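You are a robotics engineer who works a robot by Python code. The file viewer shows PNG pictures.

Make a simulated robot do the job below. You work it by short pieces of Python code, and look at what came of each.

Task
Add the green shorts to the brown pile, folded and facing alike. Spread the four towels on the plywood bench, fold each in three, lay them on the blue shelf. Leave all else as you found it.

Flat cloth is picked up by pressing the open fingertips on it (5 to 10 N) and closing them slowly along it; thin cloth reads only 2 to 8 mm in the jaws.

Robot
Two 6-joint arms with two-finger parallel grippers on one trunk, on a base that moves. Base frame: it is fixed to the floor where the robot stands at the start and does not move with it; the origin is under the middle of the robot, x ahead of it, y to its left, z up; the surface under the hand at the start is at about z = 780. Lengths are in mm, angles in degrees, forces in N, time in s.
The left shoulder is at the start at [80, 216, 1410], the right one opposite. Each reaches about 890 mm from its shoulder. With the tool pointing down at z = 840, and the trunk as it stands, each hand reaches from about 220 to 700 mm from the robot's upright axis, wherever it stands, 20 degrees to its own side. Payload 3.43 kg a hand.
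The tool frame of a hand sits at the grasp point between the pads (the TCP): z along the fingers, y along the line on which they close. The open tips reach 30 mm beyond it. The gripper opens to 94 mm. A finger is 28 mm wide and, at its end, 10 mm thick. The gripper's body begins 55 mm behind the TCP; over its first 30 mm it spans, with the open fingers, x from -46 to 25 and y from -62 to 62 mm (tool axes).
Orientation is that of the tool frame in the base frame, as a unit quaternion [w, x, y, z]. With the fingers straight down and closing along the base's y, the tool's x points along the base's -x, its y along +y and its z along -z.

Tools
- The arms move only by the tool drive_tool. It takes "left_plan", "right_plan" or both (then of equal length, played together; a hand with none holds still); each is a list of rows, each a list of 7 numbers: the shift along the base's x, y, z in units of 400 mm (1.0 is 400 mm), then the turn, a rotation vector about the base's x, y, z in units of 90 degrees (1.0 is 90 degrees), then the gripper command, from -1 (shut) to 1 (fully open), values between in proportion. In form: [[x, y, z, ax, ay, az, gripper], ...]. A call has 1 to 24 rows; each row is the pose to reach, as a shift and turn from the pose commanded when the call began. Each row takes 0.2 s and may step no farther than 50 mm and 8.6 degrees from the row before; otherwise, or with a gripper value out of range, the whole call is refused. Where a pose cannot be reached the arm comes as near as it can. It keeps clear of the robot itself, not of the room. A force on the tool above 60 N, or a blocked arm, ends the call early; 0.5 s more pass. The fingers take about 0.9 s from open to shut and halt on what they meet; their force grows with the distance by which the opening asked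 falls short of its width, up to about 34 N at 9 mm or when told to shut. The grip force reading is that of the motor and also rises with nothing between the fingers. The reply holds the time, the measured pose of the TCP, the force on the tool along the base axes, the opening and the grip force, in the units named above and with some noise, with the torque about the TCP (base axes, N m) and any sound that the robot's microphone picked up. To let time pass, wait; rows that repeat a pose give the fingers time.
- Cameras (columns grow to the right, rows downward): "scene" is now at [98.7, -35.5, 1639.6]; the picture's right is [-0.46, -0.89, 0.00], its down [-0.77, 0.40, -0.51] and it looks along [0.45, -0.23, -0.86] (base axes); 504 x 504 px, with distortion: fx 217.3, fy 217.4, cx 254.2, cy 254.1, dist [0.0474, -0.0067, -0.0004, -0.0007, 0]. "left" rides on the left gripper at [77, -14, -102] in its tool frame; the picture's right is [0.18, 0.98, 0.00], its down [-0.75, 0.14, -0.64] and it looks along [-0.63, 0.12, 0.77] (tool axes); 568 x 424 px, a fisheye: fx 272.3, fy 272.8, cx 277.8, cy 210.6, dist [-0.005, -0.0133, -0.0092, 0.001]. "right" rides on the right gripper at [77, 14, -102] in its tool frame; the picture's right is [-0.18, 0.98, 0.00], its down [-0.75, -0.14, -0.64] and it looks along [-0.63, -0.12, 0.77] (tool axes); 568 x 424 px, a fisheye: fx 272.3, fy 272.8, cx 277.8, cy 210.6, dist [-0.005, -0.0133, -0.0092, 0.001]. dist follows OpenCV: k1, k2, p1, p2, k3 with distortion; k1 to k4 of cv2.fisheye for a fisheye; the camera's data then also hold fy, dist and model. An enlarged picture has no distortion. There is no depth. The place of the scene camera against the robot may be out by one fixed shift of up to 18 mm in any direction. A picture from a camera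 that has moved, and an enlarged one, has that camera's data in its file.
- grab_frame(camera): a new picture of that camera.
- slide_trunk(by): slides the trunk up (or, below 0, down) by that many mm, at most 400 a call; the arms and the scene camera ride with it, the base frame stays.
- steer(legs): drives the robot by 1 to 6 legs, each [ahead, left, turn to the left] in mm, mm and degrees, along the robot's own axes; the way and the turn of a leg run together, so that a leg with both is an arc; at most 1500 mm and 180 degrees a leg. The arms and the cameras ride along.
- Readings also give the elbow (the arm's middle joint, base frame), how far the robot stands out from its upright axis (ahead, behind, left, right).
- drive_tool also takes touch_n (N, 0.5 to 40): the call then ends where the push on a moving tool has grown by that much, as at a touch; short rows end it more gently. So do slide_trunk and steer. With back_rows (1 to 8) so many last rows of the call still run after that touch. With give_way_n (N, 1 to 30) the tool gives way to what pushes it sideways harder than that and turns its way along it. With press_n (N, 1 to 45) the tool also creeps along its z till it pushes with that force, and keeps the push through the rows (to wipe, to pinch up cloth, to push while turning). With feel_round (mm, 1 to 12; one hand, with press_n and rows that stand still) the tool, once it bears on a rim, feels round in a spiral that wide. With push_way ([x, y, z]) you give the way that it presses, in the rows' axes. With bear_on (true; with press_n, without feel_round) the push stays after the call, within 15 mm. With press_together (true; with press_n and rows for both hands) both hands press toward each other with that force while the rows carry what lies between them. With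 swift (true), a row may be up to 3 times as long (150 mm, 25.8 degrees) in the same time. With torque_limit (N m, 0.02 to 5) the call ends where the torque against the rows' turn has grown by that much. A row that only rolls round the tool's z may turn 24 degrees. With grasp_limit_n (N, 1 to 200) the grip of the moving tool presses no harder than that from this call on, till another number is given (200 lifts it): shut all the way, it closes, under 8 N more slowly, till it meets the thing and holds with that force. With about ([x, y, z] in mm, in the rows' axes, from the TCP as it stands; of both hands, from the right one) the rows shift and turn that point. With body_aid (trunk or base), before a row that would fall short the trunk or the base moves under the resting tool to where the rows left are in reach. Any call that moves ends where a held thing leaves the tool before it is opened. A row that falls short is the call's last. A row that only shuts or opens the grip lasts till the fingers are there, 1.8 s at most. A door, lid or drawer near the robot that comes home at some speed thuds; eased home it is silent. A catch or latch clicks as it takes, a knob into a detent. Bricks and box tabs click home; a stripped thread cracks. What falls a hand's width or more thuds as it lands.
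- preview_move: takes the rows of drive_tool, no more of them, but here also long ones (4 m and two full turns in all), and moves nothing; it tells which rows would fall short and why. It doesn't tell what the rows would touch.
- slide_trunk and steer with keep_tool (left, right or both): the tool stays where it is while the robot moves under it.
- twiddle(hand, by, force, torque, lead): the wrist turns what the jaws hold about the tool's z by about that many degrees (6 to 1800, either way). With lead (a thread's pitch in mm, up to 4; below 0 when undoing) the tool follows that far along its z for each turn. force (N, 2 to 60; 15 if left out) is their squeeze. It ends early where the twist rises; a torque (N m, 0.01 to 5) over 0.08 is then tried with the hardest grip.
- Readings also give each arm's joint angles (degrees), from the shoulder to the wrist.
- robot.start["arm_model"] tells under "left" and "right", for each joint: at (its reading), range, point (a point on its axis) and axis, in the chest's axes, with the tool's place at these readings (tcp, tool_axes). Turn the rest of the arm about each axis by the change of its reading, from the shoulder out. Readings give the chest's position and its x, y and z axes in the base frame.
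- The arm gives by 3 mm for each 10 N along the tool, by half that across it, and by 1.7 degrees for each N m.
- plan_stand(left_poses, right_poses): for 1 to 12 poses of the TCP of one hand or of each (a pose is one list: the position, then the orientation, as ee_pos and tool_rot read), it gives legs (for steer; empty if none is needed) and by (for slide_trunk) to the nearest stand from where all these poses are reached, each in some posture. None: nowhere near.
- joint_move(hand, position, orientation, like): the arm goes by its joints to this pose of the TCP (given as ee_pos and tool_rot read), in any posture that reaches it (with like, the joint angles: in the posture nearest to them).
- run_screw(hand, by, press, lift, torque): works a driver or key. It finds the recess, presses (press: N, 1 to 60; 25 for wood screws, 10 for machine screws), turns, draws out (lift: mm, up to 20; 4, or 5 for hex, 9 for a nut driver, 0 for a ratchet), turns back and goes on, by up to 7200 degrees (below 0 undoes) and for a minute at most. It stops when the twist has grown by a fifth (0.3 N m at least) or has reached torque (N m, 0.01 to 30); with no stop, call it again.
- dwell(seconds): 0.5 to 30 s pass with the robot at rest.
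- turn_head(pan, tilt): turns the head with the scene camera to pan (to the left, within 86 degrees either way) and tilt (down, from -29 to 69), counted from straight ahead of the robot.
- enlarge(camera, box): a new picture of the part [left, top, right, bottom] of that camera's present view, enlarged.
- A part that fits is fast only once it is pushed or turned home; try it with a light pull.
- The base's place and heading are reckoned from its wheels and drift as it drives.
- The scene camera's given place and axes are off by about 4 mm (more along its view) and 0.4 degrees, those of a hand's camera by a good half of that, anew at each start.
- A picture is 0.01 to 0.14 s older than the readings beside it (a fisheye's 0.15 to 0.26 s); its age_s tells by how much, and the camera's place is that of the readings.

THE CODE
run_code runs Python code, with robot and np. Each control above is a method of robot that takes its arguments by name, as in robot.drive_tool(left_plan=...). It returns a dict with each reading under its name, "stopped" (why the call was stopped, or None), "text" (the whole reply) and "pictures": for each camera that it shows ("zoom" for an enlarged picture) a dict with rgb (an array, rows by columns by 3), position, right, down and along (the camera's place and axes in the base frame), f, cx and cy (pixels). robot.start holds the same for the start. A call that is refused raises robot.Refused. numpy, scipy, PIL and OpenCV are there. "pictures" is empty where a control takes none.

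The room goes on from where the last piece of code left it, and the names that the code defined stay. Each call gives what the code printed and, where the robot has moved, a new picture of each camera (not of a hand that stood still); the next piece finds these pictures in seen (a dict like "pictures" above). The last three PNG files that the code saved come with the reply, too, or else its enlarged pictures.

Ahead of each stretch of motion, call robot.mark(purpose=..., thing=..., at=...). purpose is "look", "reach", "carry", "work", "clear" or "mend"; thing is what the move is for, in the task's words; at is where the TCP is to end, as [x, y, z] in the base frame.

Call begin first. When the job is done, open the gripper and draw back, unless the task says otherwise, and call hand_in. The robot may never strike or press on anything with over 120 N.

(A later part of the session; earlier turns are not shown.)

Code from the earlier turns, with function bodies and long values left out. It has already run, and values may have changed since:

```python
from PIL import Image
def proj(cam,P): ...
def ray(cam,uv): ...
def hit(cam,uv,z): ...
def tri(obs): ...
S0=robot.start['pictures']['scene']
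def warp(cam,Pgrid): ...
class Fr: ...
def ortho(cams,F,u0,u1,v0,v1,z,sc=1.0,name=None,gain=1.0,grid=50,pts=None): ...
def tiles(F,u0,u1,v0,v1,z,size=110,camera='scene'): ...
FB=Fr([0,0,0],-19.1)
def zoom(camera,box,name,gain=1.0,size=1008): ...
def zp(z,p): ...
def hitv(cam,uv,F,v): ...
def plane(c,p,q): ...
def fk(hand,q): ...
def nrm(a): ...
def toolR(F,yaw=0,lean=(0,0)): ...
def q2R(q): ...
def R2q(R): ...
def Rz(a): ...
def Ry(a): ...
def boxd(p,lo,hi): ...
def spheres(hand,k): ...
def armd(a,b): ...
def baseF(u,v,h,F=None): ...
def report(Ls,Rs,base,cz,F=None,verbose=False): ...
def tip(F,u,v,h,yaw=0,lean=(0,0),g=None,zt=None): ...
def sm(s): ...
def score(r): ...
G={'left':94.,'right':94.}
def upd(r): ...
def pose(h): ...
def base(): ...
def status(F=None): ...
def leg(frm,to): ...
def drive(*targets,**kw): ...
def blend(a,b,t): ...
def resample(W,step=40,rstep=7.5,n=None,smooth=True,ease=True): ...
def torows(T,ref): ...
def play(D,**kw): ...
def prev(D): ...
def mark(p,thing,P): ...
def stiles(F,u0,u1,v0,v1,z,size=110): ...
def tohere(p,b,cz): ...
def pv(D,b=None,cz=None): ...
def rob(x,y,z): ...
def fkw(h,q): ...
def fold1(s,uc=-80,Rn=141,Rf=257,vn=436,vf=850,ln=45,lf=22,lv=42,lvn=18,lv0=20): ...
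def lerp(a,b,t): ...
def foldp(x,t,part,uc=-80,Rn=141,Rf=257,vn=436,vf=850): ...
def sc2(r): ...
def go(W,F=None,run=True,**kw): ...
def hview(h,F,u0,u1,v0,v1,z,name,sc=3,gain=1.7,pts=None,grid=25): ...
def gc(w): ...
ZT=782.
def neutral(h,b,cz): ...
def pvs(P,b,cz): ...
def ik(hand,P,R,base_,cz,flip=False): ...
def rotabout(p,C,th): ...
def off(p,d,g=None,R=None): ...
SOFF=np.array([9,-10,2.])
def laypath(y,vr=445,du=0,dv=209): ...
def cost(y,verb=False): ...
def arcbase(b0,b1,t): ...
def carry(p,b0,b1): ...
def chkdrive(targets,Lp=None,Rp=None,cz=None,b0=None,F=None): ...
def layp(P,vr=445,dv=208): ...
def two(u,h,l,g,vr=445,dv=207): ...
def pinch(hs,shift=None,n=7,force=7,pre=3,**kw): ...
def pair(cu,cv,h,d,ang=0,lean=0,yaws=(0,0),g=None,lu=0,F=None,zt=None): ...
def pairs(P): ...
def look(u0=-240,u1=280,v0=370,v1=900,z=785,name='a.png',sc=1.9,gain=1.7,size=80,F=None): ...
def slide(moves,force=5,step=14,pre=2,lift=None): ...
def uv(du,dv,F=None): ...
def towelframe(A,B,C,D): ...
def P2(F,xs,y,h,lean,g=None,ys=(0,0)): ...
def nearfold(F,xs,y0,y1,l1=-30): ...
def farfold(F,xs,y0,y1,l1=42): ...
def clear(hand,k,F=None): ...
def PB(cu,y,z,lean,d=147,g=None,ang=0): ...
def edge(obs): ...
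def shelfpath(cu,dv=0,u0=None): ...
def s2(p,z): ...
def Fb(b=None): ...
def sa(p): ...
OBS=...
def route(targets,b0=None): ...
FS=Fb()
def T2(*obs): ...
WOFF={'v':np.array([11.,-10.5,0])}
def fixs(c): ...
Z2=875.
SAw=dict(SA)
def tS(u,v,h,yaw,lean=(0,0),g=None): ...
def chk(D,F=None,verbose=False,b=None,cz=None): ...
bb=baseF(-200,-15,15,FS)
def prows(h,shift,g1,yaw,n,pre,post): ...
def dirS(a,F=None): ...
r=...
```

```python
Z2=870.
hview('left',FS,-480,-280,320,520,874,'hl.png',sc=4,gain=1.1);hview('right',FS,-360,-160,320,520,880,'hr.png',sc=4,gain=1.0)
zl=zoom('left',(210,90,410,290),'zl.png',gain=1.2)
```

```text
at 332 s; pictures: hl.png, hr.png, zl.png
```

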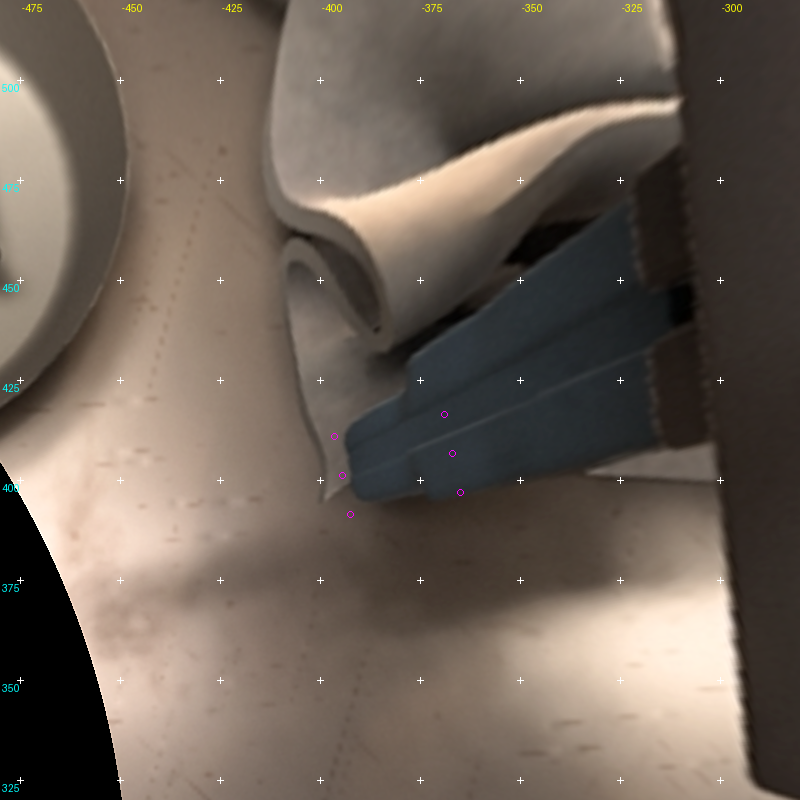

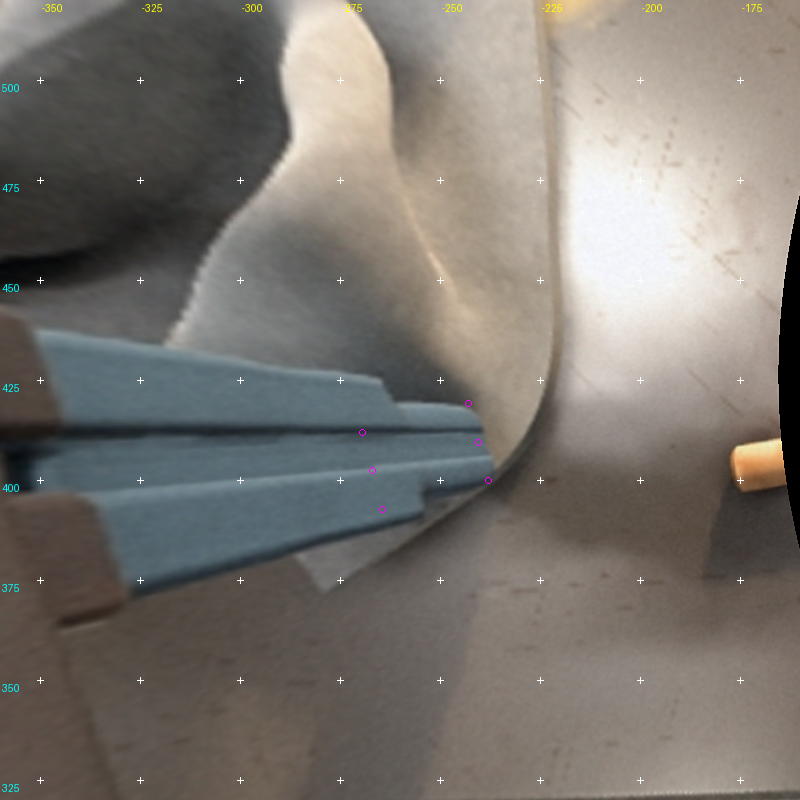

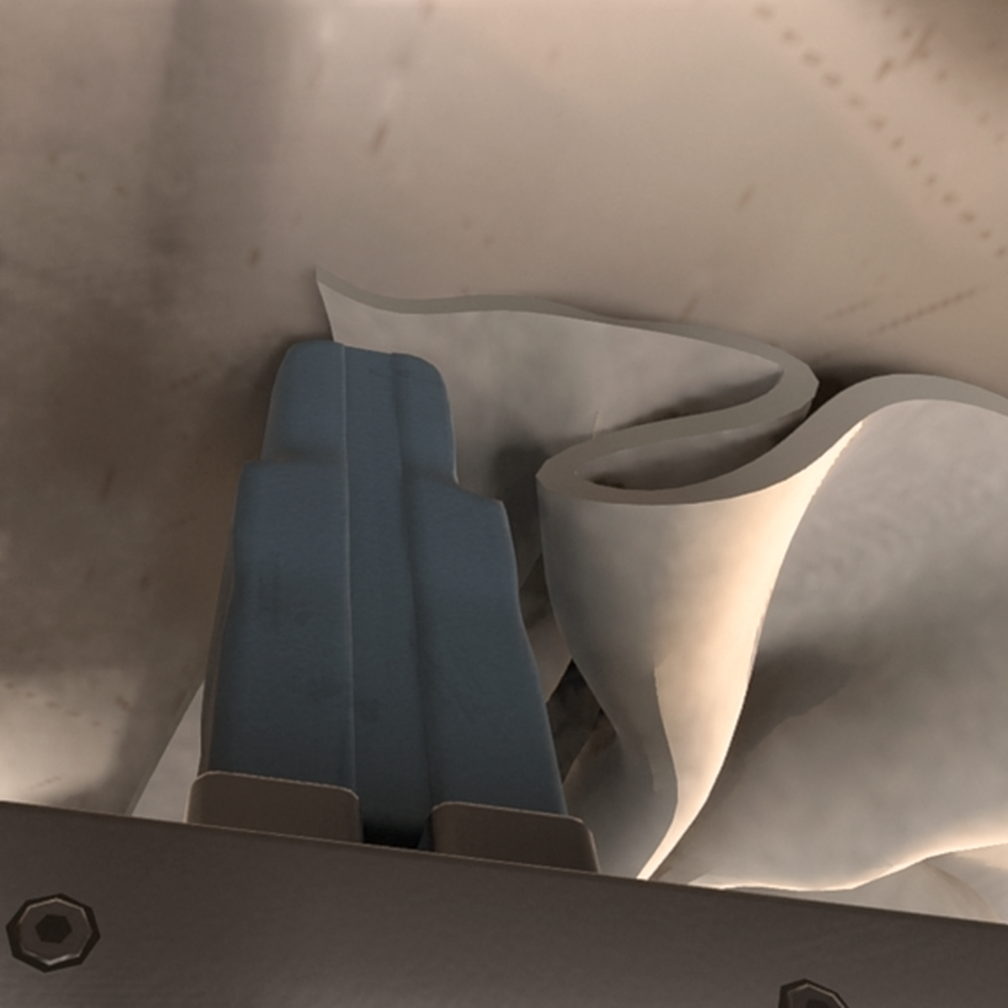

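```python
mark('work','grey towel: draw its near corners apart',FS.w(-340,365,Z2+35))
r=slide({'left':(uv(-78,-44,FS),None,-10)},force=6)
status(FS)
look(-560,-120,300,660,876,'m1.png',sc=2.2,gain=1.1,F=FS)
hview('right',FS,-360,-160,320,520,880,'hr.png',sc=4,gain=1.0)
```

```text
t 333.7 base [-197.  -13. 1500.] h 14.6
left tip [-457.6  361.1  873.4] lean [1. 4.] w 0.0 gf 24.3 F [0.4, 2.5, 6.5] q [-9, -3, 0, 95, 1, -87, -95]
right tip [-253.4  406.3  880.8] lean [-12.   0.] w 0.0 gf 25.6 F [1.3, 1.1, 0.6] q [-20, -1, 0, 93, 10, -85, -71]
at 334 s; pictures: scene, left, m1.png, hr.png
```

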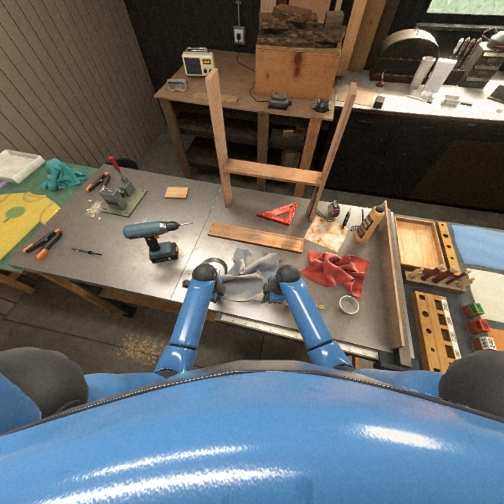

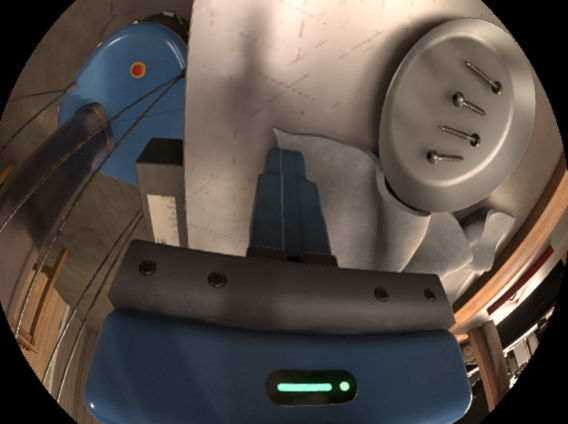

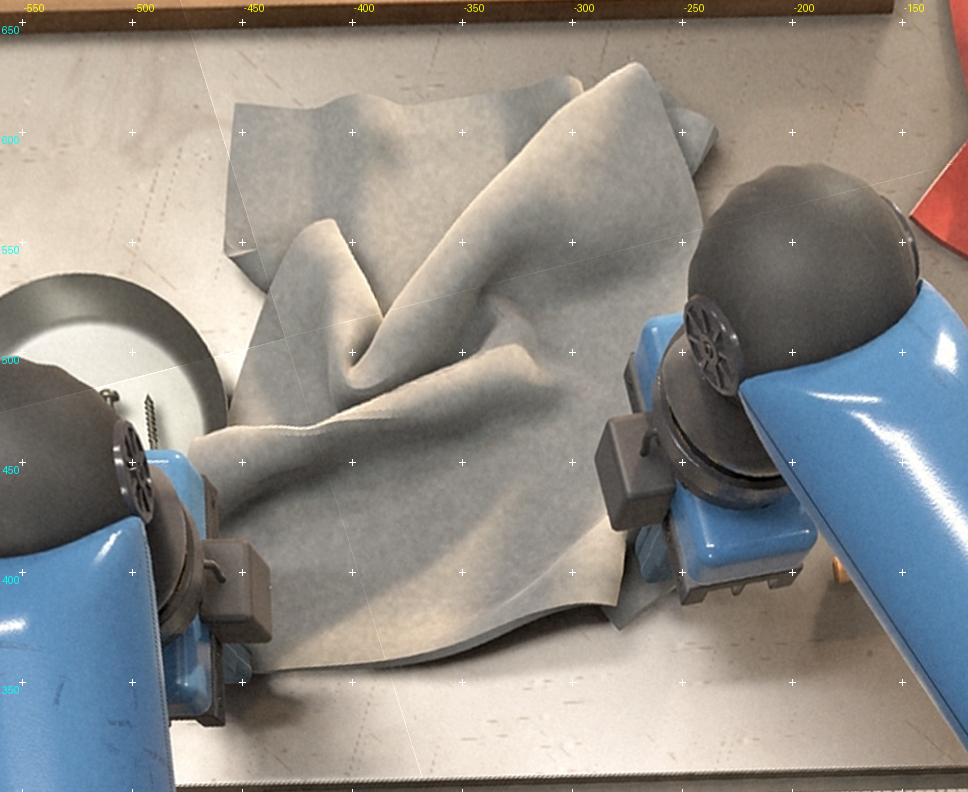

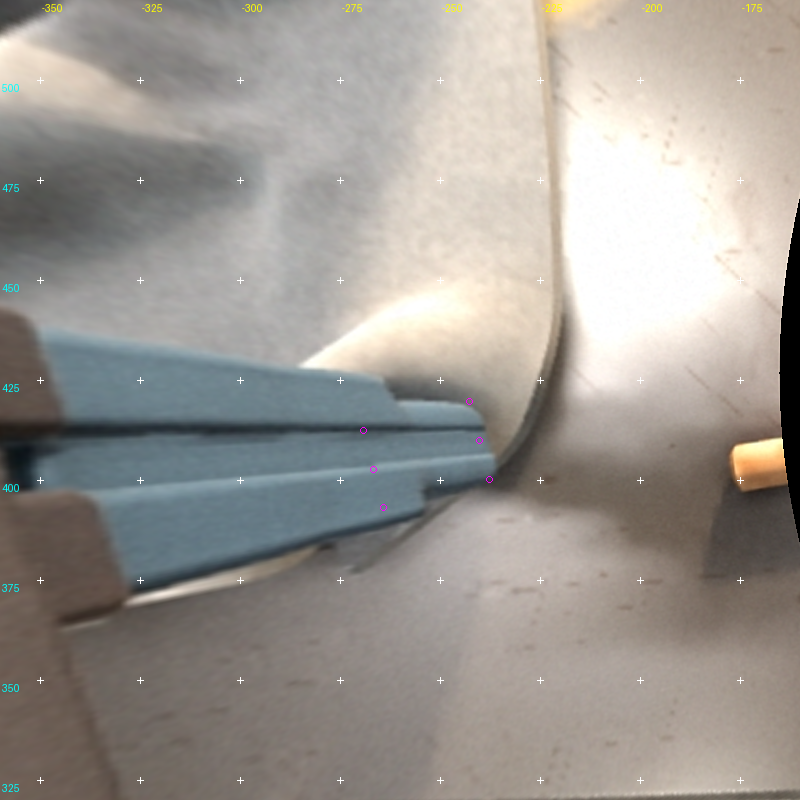

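```python
r=slide({'right':(uv(22,-12,FS),None,62)},force=5)
status(FS)
look(-560,-120,300,660,876,'m1.png',sc=2.2,gain=1.1,F=FS)
hview('right',FS,-340,-140,310,510,875,'hr.png',sc=4,gain=1.0);hview('left',FS,-540,-340,300,500,875,'hl.png',sc=4,gain=1.0)
```

```text
t 337.3 base [-197.  -13. 1500.] h 14.6
left tip [-457.9  360.8  873.4] lean [0. 4.] w 0.0 gf 24.2 F [0.2, 2.2, 6.3] q [-9, -3, 0, 95, 1, -87, -95]
right tip [-229.5  389.1  875.3] lean [ -6. -10.] w 0.0 gf 24.8 F [0.8, 0.3, 5.2] q [-18, 2, 0, 88, 10, -96, -134]
at 337 s; pictures: scene, right, m1.png, hr.png, hl.png
```

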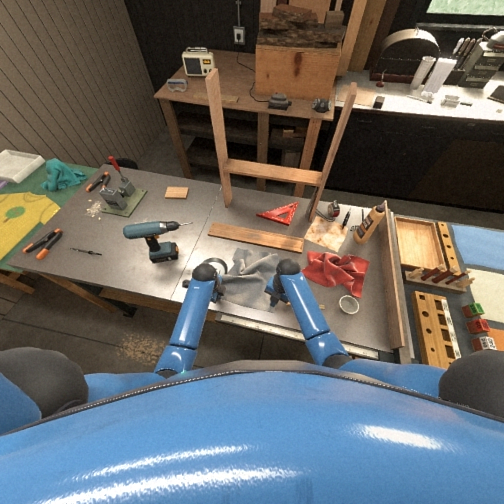

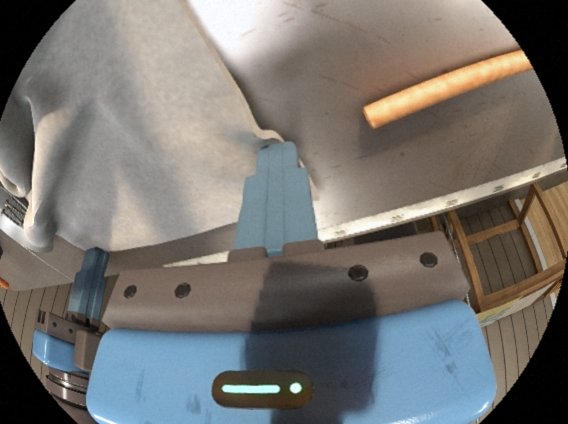

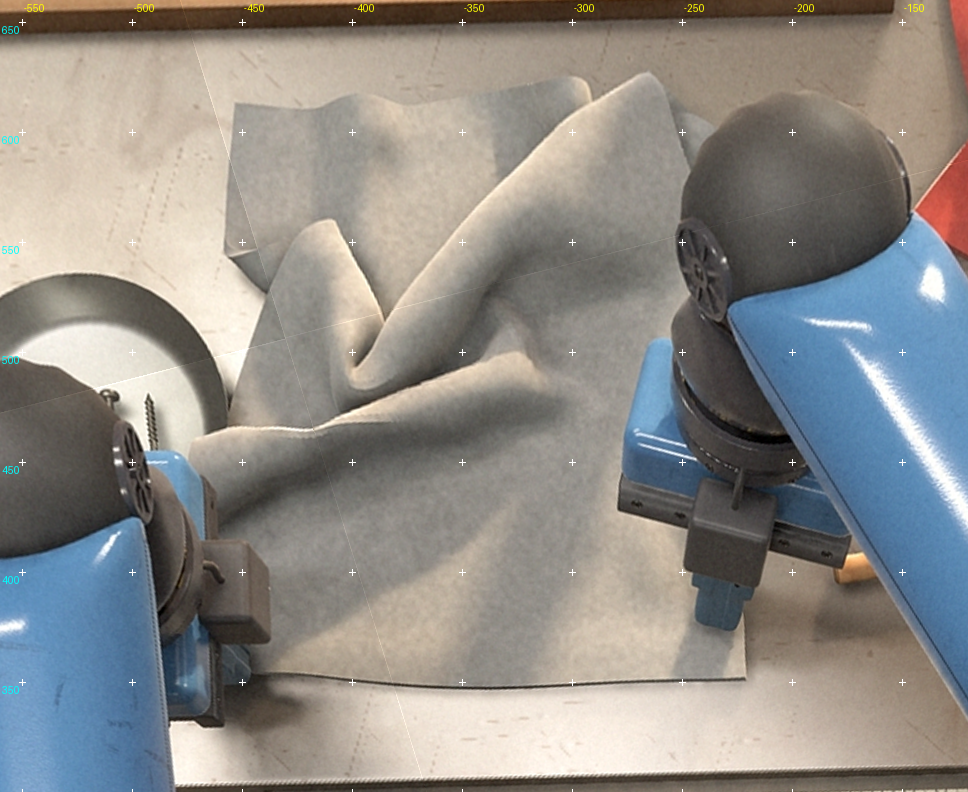

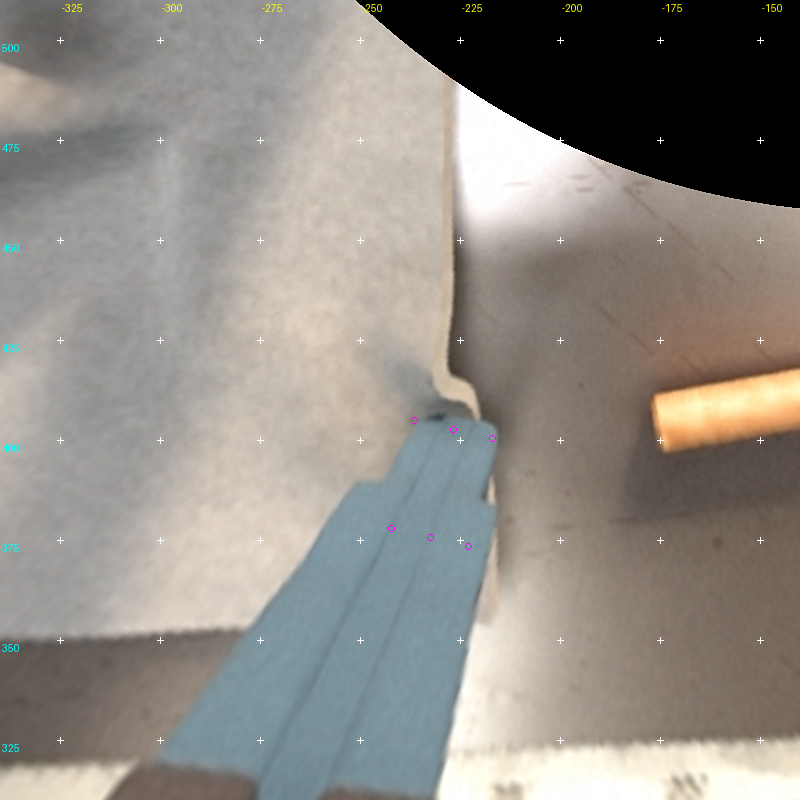

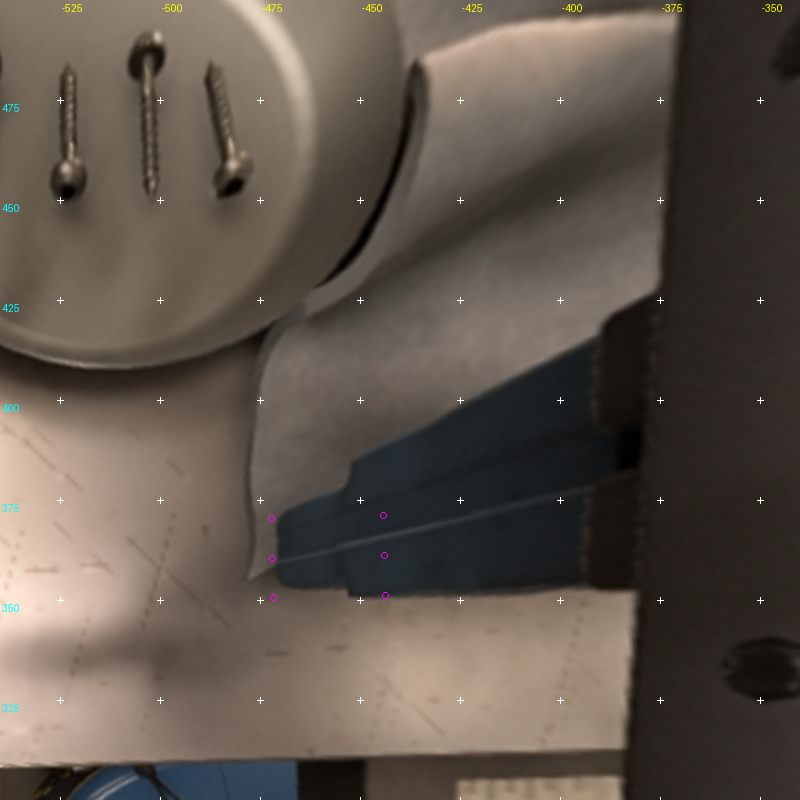

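```python
Z2=871.
mark('reach','grey towel: near corners',FS.w(-348,366,Z2+35))
go({'left':[tS(-458,361,16,-89,(0,4),8),tS(-457,365,26,-90,(0,3),30),tS(-456,366,18,-90,(0,3),34),tS(-456,366,4,-90,(0,3),34)],
    'right':[tS(-230,389,18,164,(-5,-8),6),tS(-236,375,30,120,(-2,0),28),tS(-239,364,20,90,(0,3),34),tS(-239,364,4,90,(0,3),34)]},step=16,rstep=8.2)
status(FS)
r=pinch(['left','right'],{'left':13*FS.v,'right':13*FS.v},n=6,pre=4)
status(FS)
print([FB.l(hit(SAw,sa(p),z)).round() for p in ((295,925),(283,950)) for z in (740,780,820)])
```

```text
rows 12 L [  23.  163. 1248. 1220.  647.] R [  18.  151. 1599. 1326.  858.] arms 113.0
t 340.8 base [-197.  -12. 1500.] h 14.6
left tip [-456.3  365.5  873.1] lean [0. 3.] w 33.9 gf 0.1 F [1.7, 0.7, 4.8] q [-9, -2, 0, 93, 1, -89, -96]
right tip [-239.6  364.6  873. ] lean [0. 3.] w 34.1 gf 0.1 F [0.5, 1.3, 1.6] q [-30, -4, 0, 96, -2, -90, -45]
t 343.4 base [-197.  -14. 1500.] h 14.6
left tip [-456.2  377.5  873.3] lean [-0.  3.] w 3.0 gf 34.3 F [3.8, 0.7, 7.3] q [-10, 0, 0, 91, 0, -88, -95]
right tip [-240.   377.   872.8] lean [-0.  3.] w 6.6 gf 3.8 F [2.2, -0.9, 6.9] q [-28, -3, 0, 94, -2, -89, -47]
[array([-171., -514.,  740.]), array([-172., -492.,  780.]), array([-172., -470.,  820.]), array([-137., -515.,  740.]), array([-139., -493.,  780.]), array([-141., -471.,  820.])]
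at 343 s; pictures: scene, right, left
```

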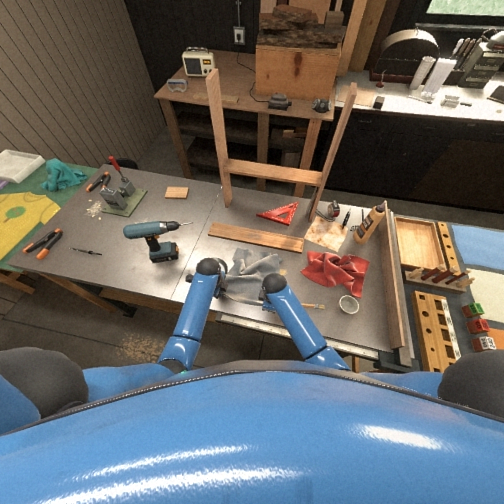

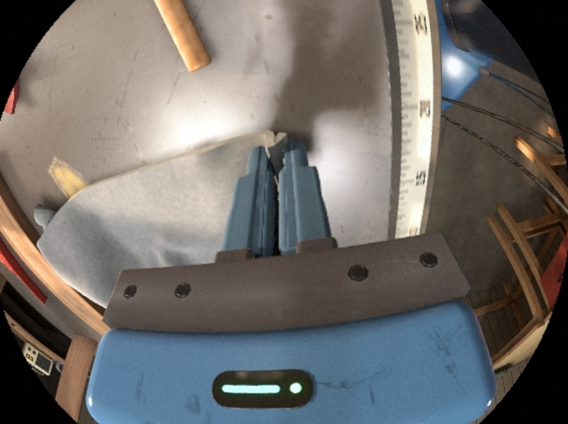

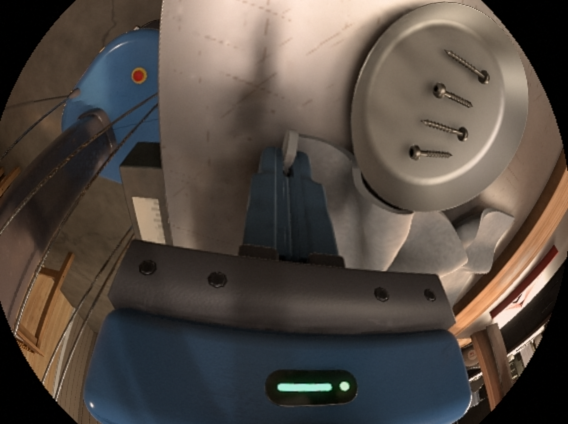

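```python
def pS(u,v,h,d,ang,lean,g=None): return pair(u,v,h,d,ang,lean,(-90,90),g,F=FS,zt=Z2)
mark('carry','grey towel',FB.w(20,810,815))
go(pairs([pS(-338,385,60,215,0,5),pS(-322,440,170,215,0,18),pS(-318,505,290,215,2,34),pS(-318,530,390,215,8,47),pS(-328,535,455,215,14.6,54)]),step=36)
status(FS)
zs=zoom('scene',(170,150,340,320),'zs.png',gain=1.1)
```

```text
rows 15 L [   8.  166. 1260. 1219.  664.] R [   7.  179. 1599. 1326.  859.] arms 123.0
t 347.1 base [-198.  -12. 1500.] h 14.6
left tip [-432.1  508.6 1322.9] lean [-18.  53.] w 2.9 gf 34.0 F [-2.3, 2.4, -4.9] q [-22, 22, 0, 138, -18, -107, -82]
right tip [-223.4  563.  1323. ] lean [-19.  53.] w 4.3 gf 34.3 F [0.3, 1.0, -1.2] q [-18, 21, 0, 139, -15, -107, -83]
at 347 s; pictures: scene, right, left, zs.png
```

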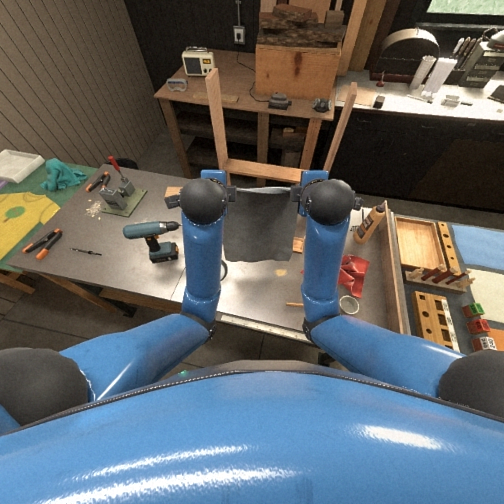

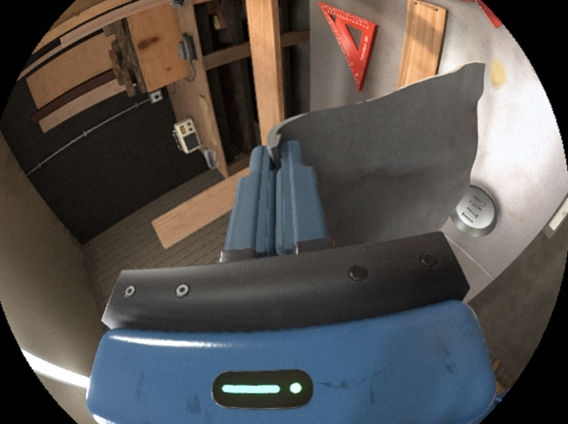

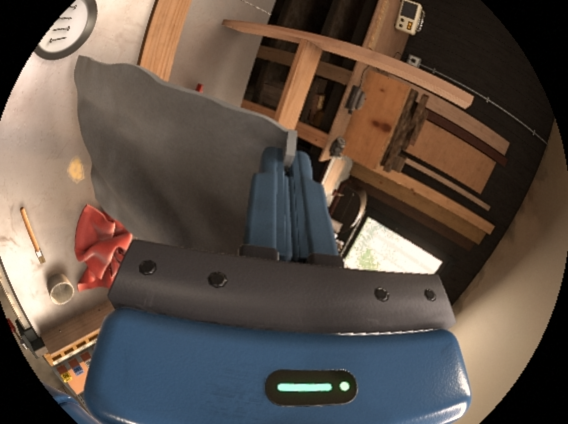

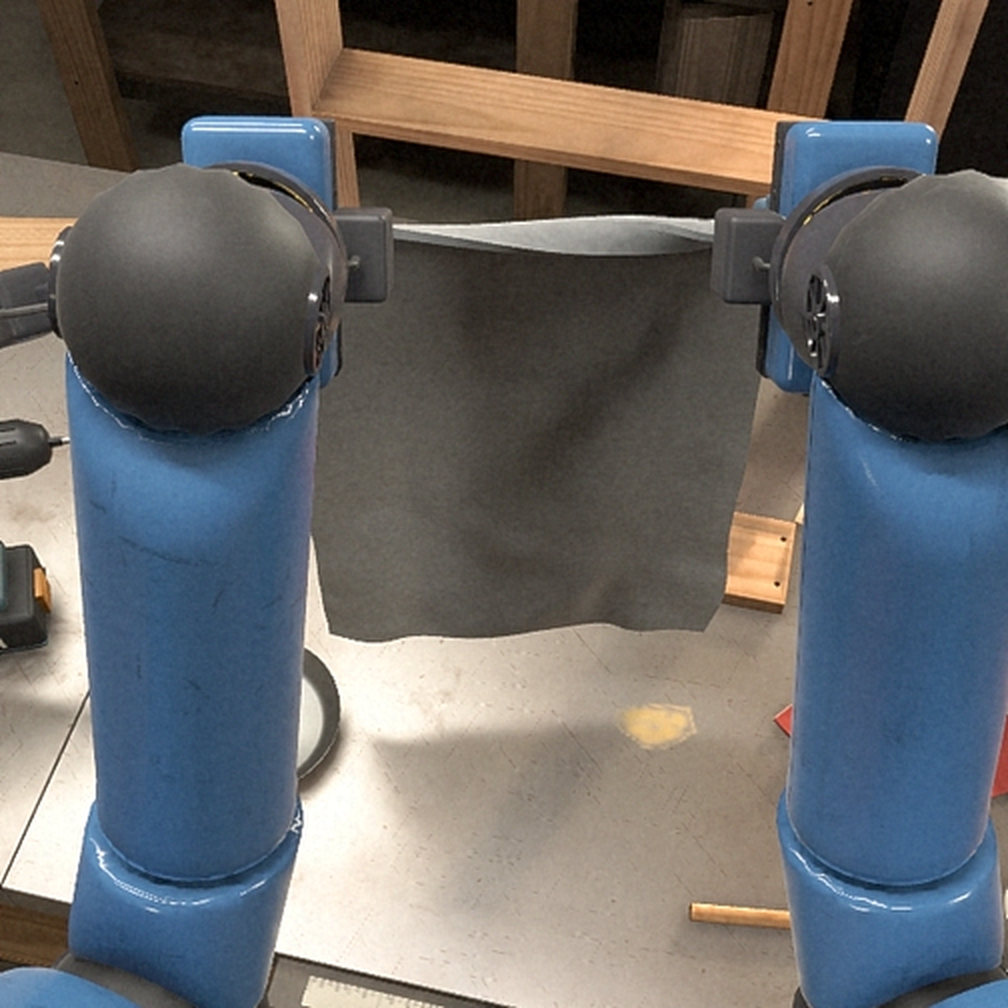

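```python
OBS['green']=((-240,-1400),(565,-480))
def PL(v,z,lean,cu=20,d=215,g=None): return pair(cu,v,z-ZT,d,0,lean,(-90,90),g)
b1=baseF(25,-20,0)
for v,z,l in ((480,1260,48),(420,1200,42),(385,1170,38),(380,1170,45),(378,1100,30),(378,1020,20)):
    s=PL(v,z,l);k=ik('left',s[0][0],s[0][1],b1,1500);print(v,z,l,k['q'].round(),round(k['m']))
b2=baseF(25,190,0)
for cz in (1500,1440,1390):
  for v,z,l in ((588,1020,20),(700,930,14),(780,850,8),(803,803,4)):
    s=PL(v,z,l);print(cz,v,z,l,report([s[0]],[s[1]],b2,cz)[[0,1,2]])
print(FB.l(np.array([*base()[0][:2],0])),base()[0][2]-FB.ang)
tg=[baseF(-1330,30,215),baseF(-1050,30,270),baseF(-330,10,275),baseF(-10,-15,360)]
route(tg)
```

```text
480 1260 48 [ -23.    9.    0.  145.  -18. -107.  -80.] 2
420 1200 42 [ -27.   -4.    0.  148.  -18. -105.  -74.] -1
385 1170 38 [ -30.  -10.    0.  150.  -18. -105.  -71.] -3
380 1170 45 [-34. -17.   0. 151. -23. -94. -66.] -4
378 1100 30 [ -27.  -13.    0.  141.  -13. -100.  -68.] 6
378 1020 20 [-23. -13.   0. 128.  -8. -97. -69.] 18
1500 588 1020 20 [ 18. 317. 217.]
1500 700 930 14 [ 29. 167. 104.]
1500 780 850 8 [44. 41. 50.]
1500 803 803 4 [ 11. -17.  50.]
1440 588 1020 20 [  6. 357. 217.]
1440 700 930 14 [ 18. 205. 104.]
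1440 780 850 8 [33. 79. 50.]
1440 803 803 4 [39. 21. 50.]
1390 588 1020 20 [ -5. 385. 217.]
1390 700 930 14 [ 10. 232. 104.]
1390 780 850 8 [ 23. 107.  50.]
1390 803 803 4 [32. 50. 50.]
[-1383.69495511  -168.01940718     0.        ] 194.30447868504424
{'saw': 65, 'rail': 22, 'handle': 250, 'green': 38, 'socks': 64, 'legL': 94, 'wall': 257}
at 347 s; pictures: none, as the robot has not moved
```

```python
tg=[baseF(-1335,25,215),baseF(-1050,25,270),baseF(-330,10,280)]
route(tg)
r=drive(*tg);print(r['stopped']);status()
WOFF['v']=np.array([8.,-11.,1.])
SC=fixs(robot.grab_frame(camera='scene')['pictures']['scene'])
Image.fromarray(np.clip(255*(SC['rgb']/255.)**(1/1.4),0,255).astype(np.uint8)).resize((1008,1008),Image.LANCZOS).save('sc.png')
look(-500,700,-700,1100,781,'m1.png',sc=0.7,gain=1.6,size=130)
```

```text
{'saw': 65, 'rail': 22, 'handle': 250, 'green': 183, 'socks': 71, 'legL': 93}
None
t 361.9 base [-357.    4. 1500.] h -80.4
left tip [ 181.3  193.4 1322.3] lean [54. 13.] w 2.9 gf 34.2 F [-2.2, -1.3, -4.2] q [-22, 22, 0, 137, -18, -107, -82]
right tip [ 217.5  -18.8 1322.6] lean [53. 13.] w 4.3 gf 34.1 F [-1.4, -0.2, 0.3] q [-18, 21, 0, 139, -15, -107, -84]
at 363 s; pictures: scene, right, left, sc.png, m1.png
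```

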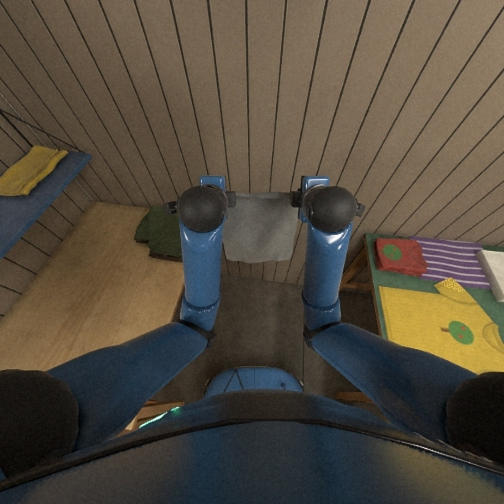

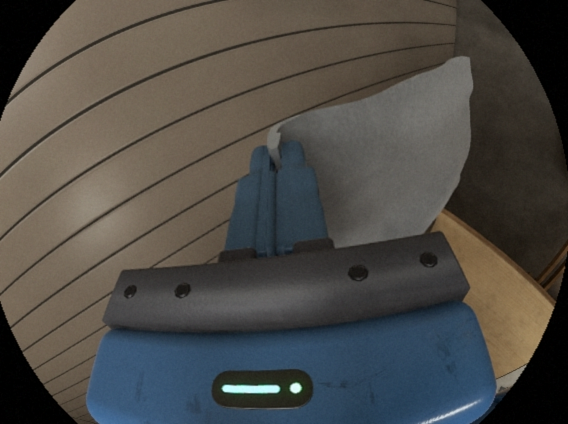

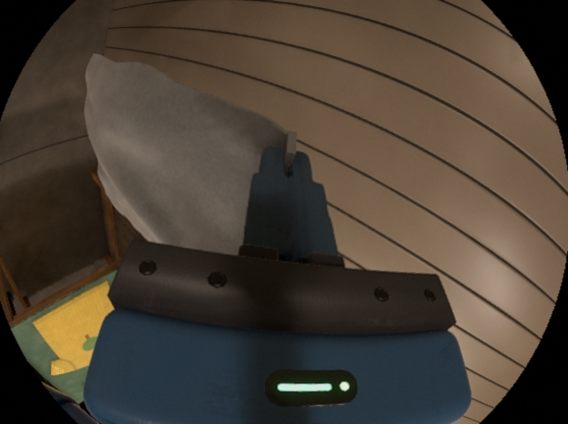

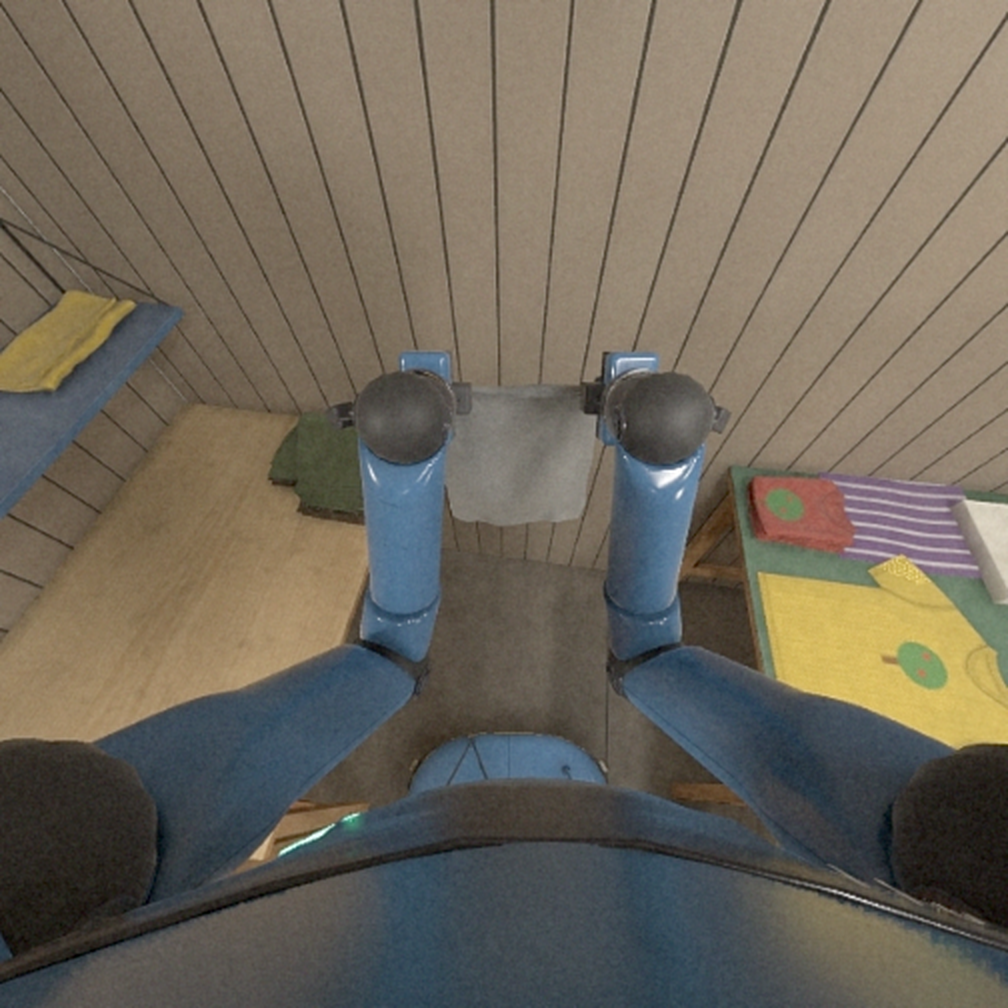

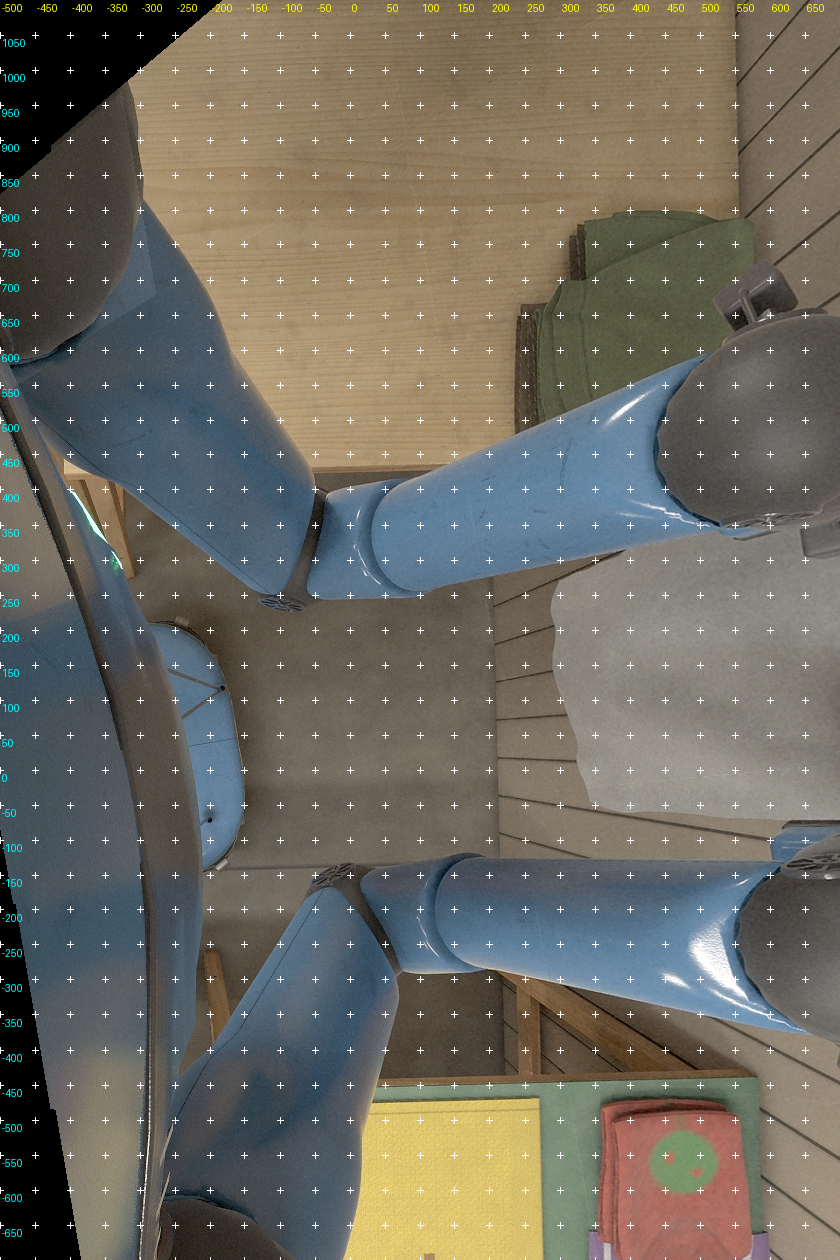

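```python
FB0=FB
def refit(du,dv,dang,at=(0,400)):
    "the point `at` of the bench is now seen at at+(du,dv), turned by dang"
    global FB
    p=FB.w(at[0]+du,at[1]+dv,0);F=Fr([0,0,0],FB.ang+dang);o=p-F.w(at[0],at[1],0);FB=Fr(o,FB.ang+dang)
refit(3,35,1.1)
status()
b,cz=base();Fr0=Fb()
def pR(v,z,lean,d=215,F=None): return pair(0,v,z-ZT,d,0,lean,(-90,90),None,F=F or Fr0)
D=go(pairs([pR(490,1210,40),pR(410,1090,28)]),run=False)
tg=[baseF(-120,-25,325),baseF(20,-30,360)]
route(tg)
play(D)
r=upd(robot.slide_trunk(by=-110))
chkdrive(tg)
r=drive(*tg);print(r['stopped']);status()
look(-450,600,300,1100,781,'m1.png',sc=1.1,gain=1.7,size=110)
```

```text
t 361.9 base [-369.  -24. 1500.] h -81.5
left tip [ 173.7  155.  1322.3] lean [54. 11.] w 2.9 gf 34.2 F [-2.2, -1.3, -4.2] q [-22, 22, 0, 137, -18, -107, -82]
right tip [ 205.8  -57.8 1322.6] lean [53. 12.] w 4.3 gf 34.1 F [-1.4, -0.2, 0.3] q [-18, 21, 0, 139, -15, -107, -84]
rows 8 L [  6. 366. 567. 395. 346.] R [  6. 366. 859. 363. 567.] arms 123.0
{'saw': 100, 'green': 63, 'socks': 112, 'legL': 126, 'wall': 227}
drive: L [433. 485. 253.] R [441. 258. 266.] base 126
None
t 371.6 base [   8.  -29. 1390.] h 0.2
left tip [-100.3  381.   980. ] lean [-0. 28.] w 2.9 gf 33.7 F [1.7, -1.3, -0.8] q [-26, -11, 0, 138, -12, -101, -69]
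right tip [114.6 381.8 980.2] lean [ 0. 28.] w 4.5 gf 34.4 F [-0.9, -1.7, -2.8] q [-26, -11, 0, 138, -12, -101, -69]
at 373 s; pictures: scene, right, left, m1.png
```

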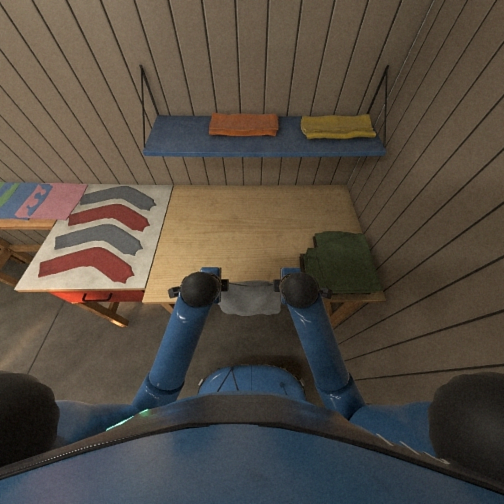

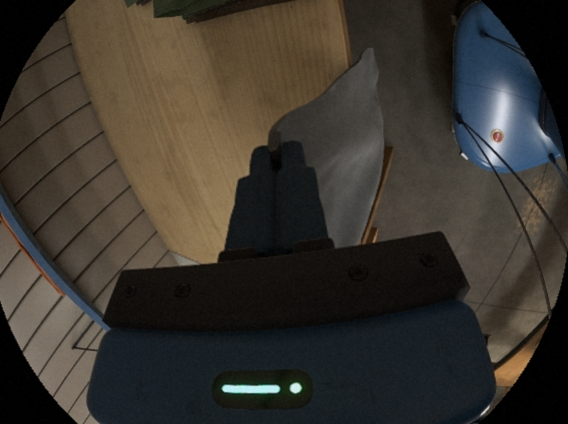

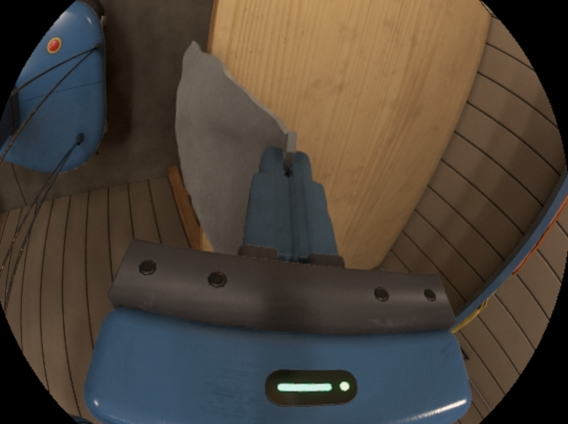

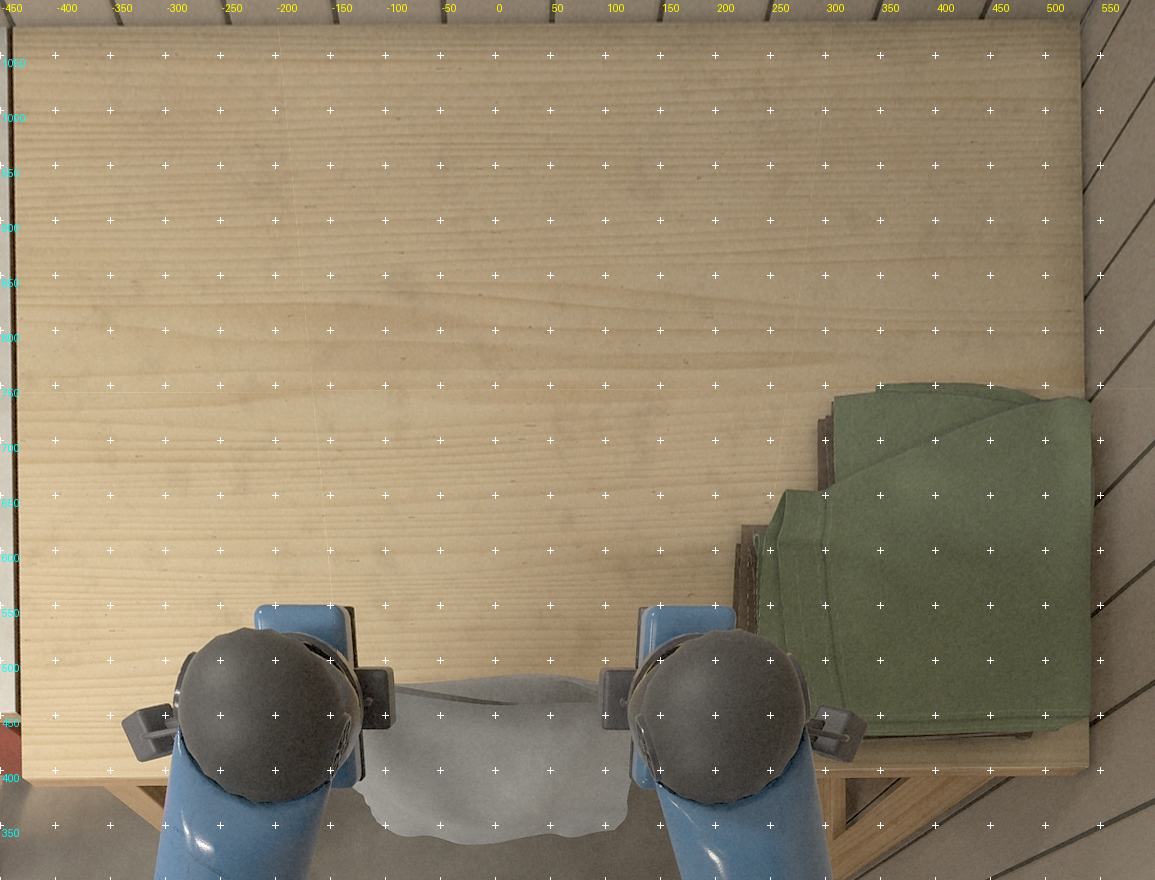

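```python
WOFF['v']=Rz(-19.6)@SOFF
refit(-19,-6,0.55)
status()
tg=[baseF(25,193,0)];route(tg)
mark('work','grey towel: spread it on the bench',FB.w(22,803,815))
r=drive(*tg);status()
cu=(FB.l(pose('left')[0])[0]+FB.l(pose('right')[0])[0])/2
go(pairs([PL(690,925,20,cu),PL(765,855,10,cu),PL(795,815,0,cu),PL(803,799,-10,cu)]),step=28)
status()
look(-200,260,370,880,783,'g1.png',sc=2)
```

```text
t 371.6 base [  23.  -23. 1390.] h -0.3
left tip [-81.4 387.8 980. ] lean [ 0. 28.] w 2.9 gf 33.7 F [1.7, -1.3, -0.8] q [-26, -11, 0, 138, -12, -101, -69]
right tip [133.5 386.5 980.2] lean [ 0. 28.] w 4.5 gf 34.4 F [-0.9, -1.7, -2.8] q [-26, -11, 0, 138, -12, -101, -69]
{'saw': 197, 'green': 121, 'socks': 127, 'legR': 175, 'legL': 87, 'wall': 222}
t 375.7 base [  25.  187. 1390.] h 0.0
left tip [-82.3 597.6 980.7] lean [-0. 28.] w 2.9 gf 34.0 F [1.2, -1.5, -1.0] q [-26, -11, 0, 138, -12, -101, -69]
right tip [132.9 597.7 980.7] lean [ 0. 28.] w 4.5 gf 33.4 F [-0.7, 0.6, -0.6] q [-26, -11, 0, 138, -12, -101, -69]
rows 12 L [ 11.  -5.  25. 189.  89.] R [ 11.  -5.  25. 189.  89.] arms 122.0
Traceback (most recent call last):
  File "code126", line 8, in <module>
    go(pairs([PL(690,925,20,cu),PL(765,855,10,cu),PL(795,815,0,cu),PL(803,799,-10,cu)]),step=28)
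    ~~^^^^^^^^^^^^^^^^^^^^^^^^^^^^^^^^^^^^^^^^^^^^^^^^^^^^^^^^^^^^^^^^^^^^^^^^^^^^^^^^^^^^^^^^^^
  File "code27", line 9, in go
    if not t.startswith('every'): raise RuntimeError(t)
                                  ^^^^^^^^^^^^^^^^^^^^^
RuntimeError: left hand would fall short: row 12 (row 12: the arm is stretched; short by 3.0 mm and 1.0 degrees; the last pose is in reach with the trunk moved by -150.0 mm; with body_aid the robot looks for a place from which the rows are in reach)
right hand would fall short: row 12 (row 12: the arm is stretched; short by 3.0 mm and 1.0 degrees; the last pose is in reach with the trunk moved by -150.0 mm; with body_aid the robot looks for a place from which the rows are in reach)
at 376 s; pictures: scene, right, left
```

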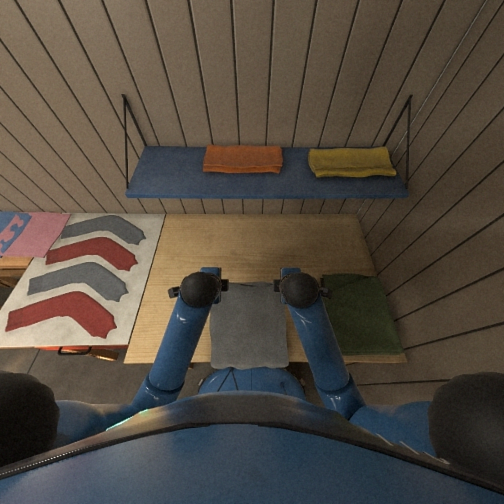

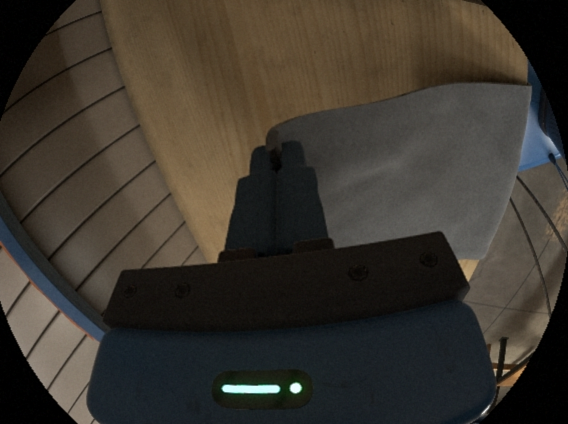

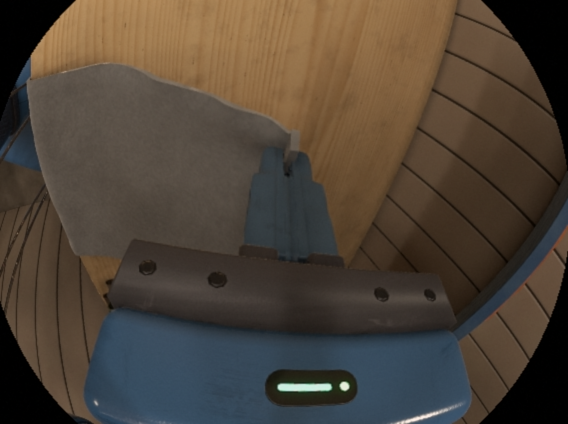

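```python
go(pairs([PL(690,925,20,cu),PL(762,855,10,cu),PL(790,815,3,cu),PL(797,796,0,cu)]),step=28)
status()
look(-200,260,370,880,783,'g1.png',sc=2)
b,cz=base()
for v,z,l in ((805,791,3),(825,789,7),(852,790,11),(852,810,14)):
    s=PL(v,z,l,cu);print(v,z,l,report([s[0]],[s[1]],b,cz))
```

```text
rows 12 L [ 12.  34.  47. 218.  96.] R [ 12.  35.  47. 218.  96.] arms 122.0
t 379.1 base [  25.  189. 1390.] h 0.0
left tip [-82.  798.7 795.4] lean [-0.  0.] w 2.9 gf 34.1 F [-0.6, -0.5, 0.2] q [-12, 33, 0, 50, 0, -82, -78]
right tip [132.5 798.1 795.1] lean [0. 0.] w 4.5 gf 33.9 F [0.3, -1.4, 1.5] q [-12, 33, 0, 50, 0, -83, -79]
805 791 3 [ 35.  37.  58. 217.  88.  35.  37.  58. 217.  88. 123.]
825 789 7 [ 41.  32.  60. 207.  83.  41.  32.  60. 207.  83. 123.]
852 790 11 [ 40.  22.  58. 189.  79.  40.  22.  58. 189.  79. 123.]
852 810 14 [ 44.  41.  46. 195.  96.  44.  42.  46. 195.  96. 123.]
at 379 s; pictures: scene, right, left, g1.png
```

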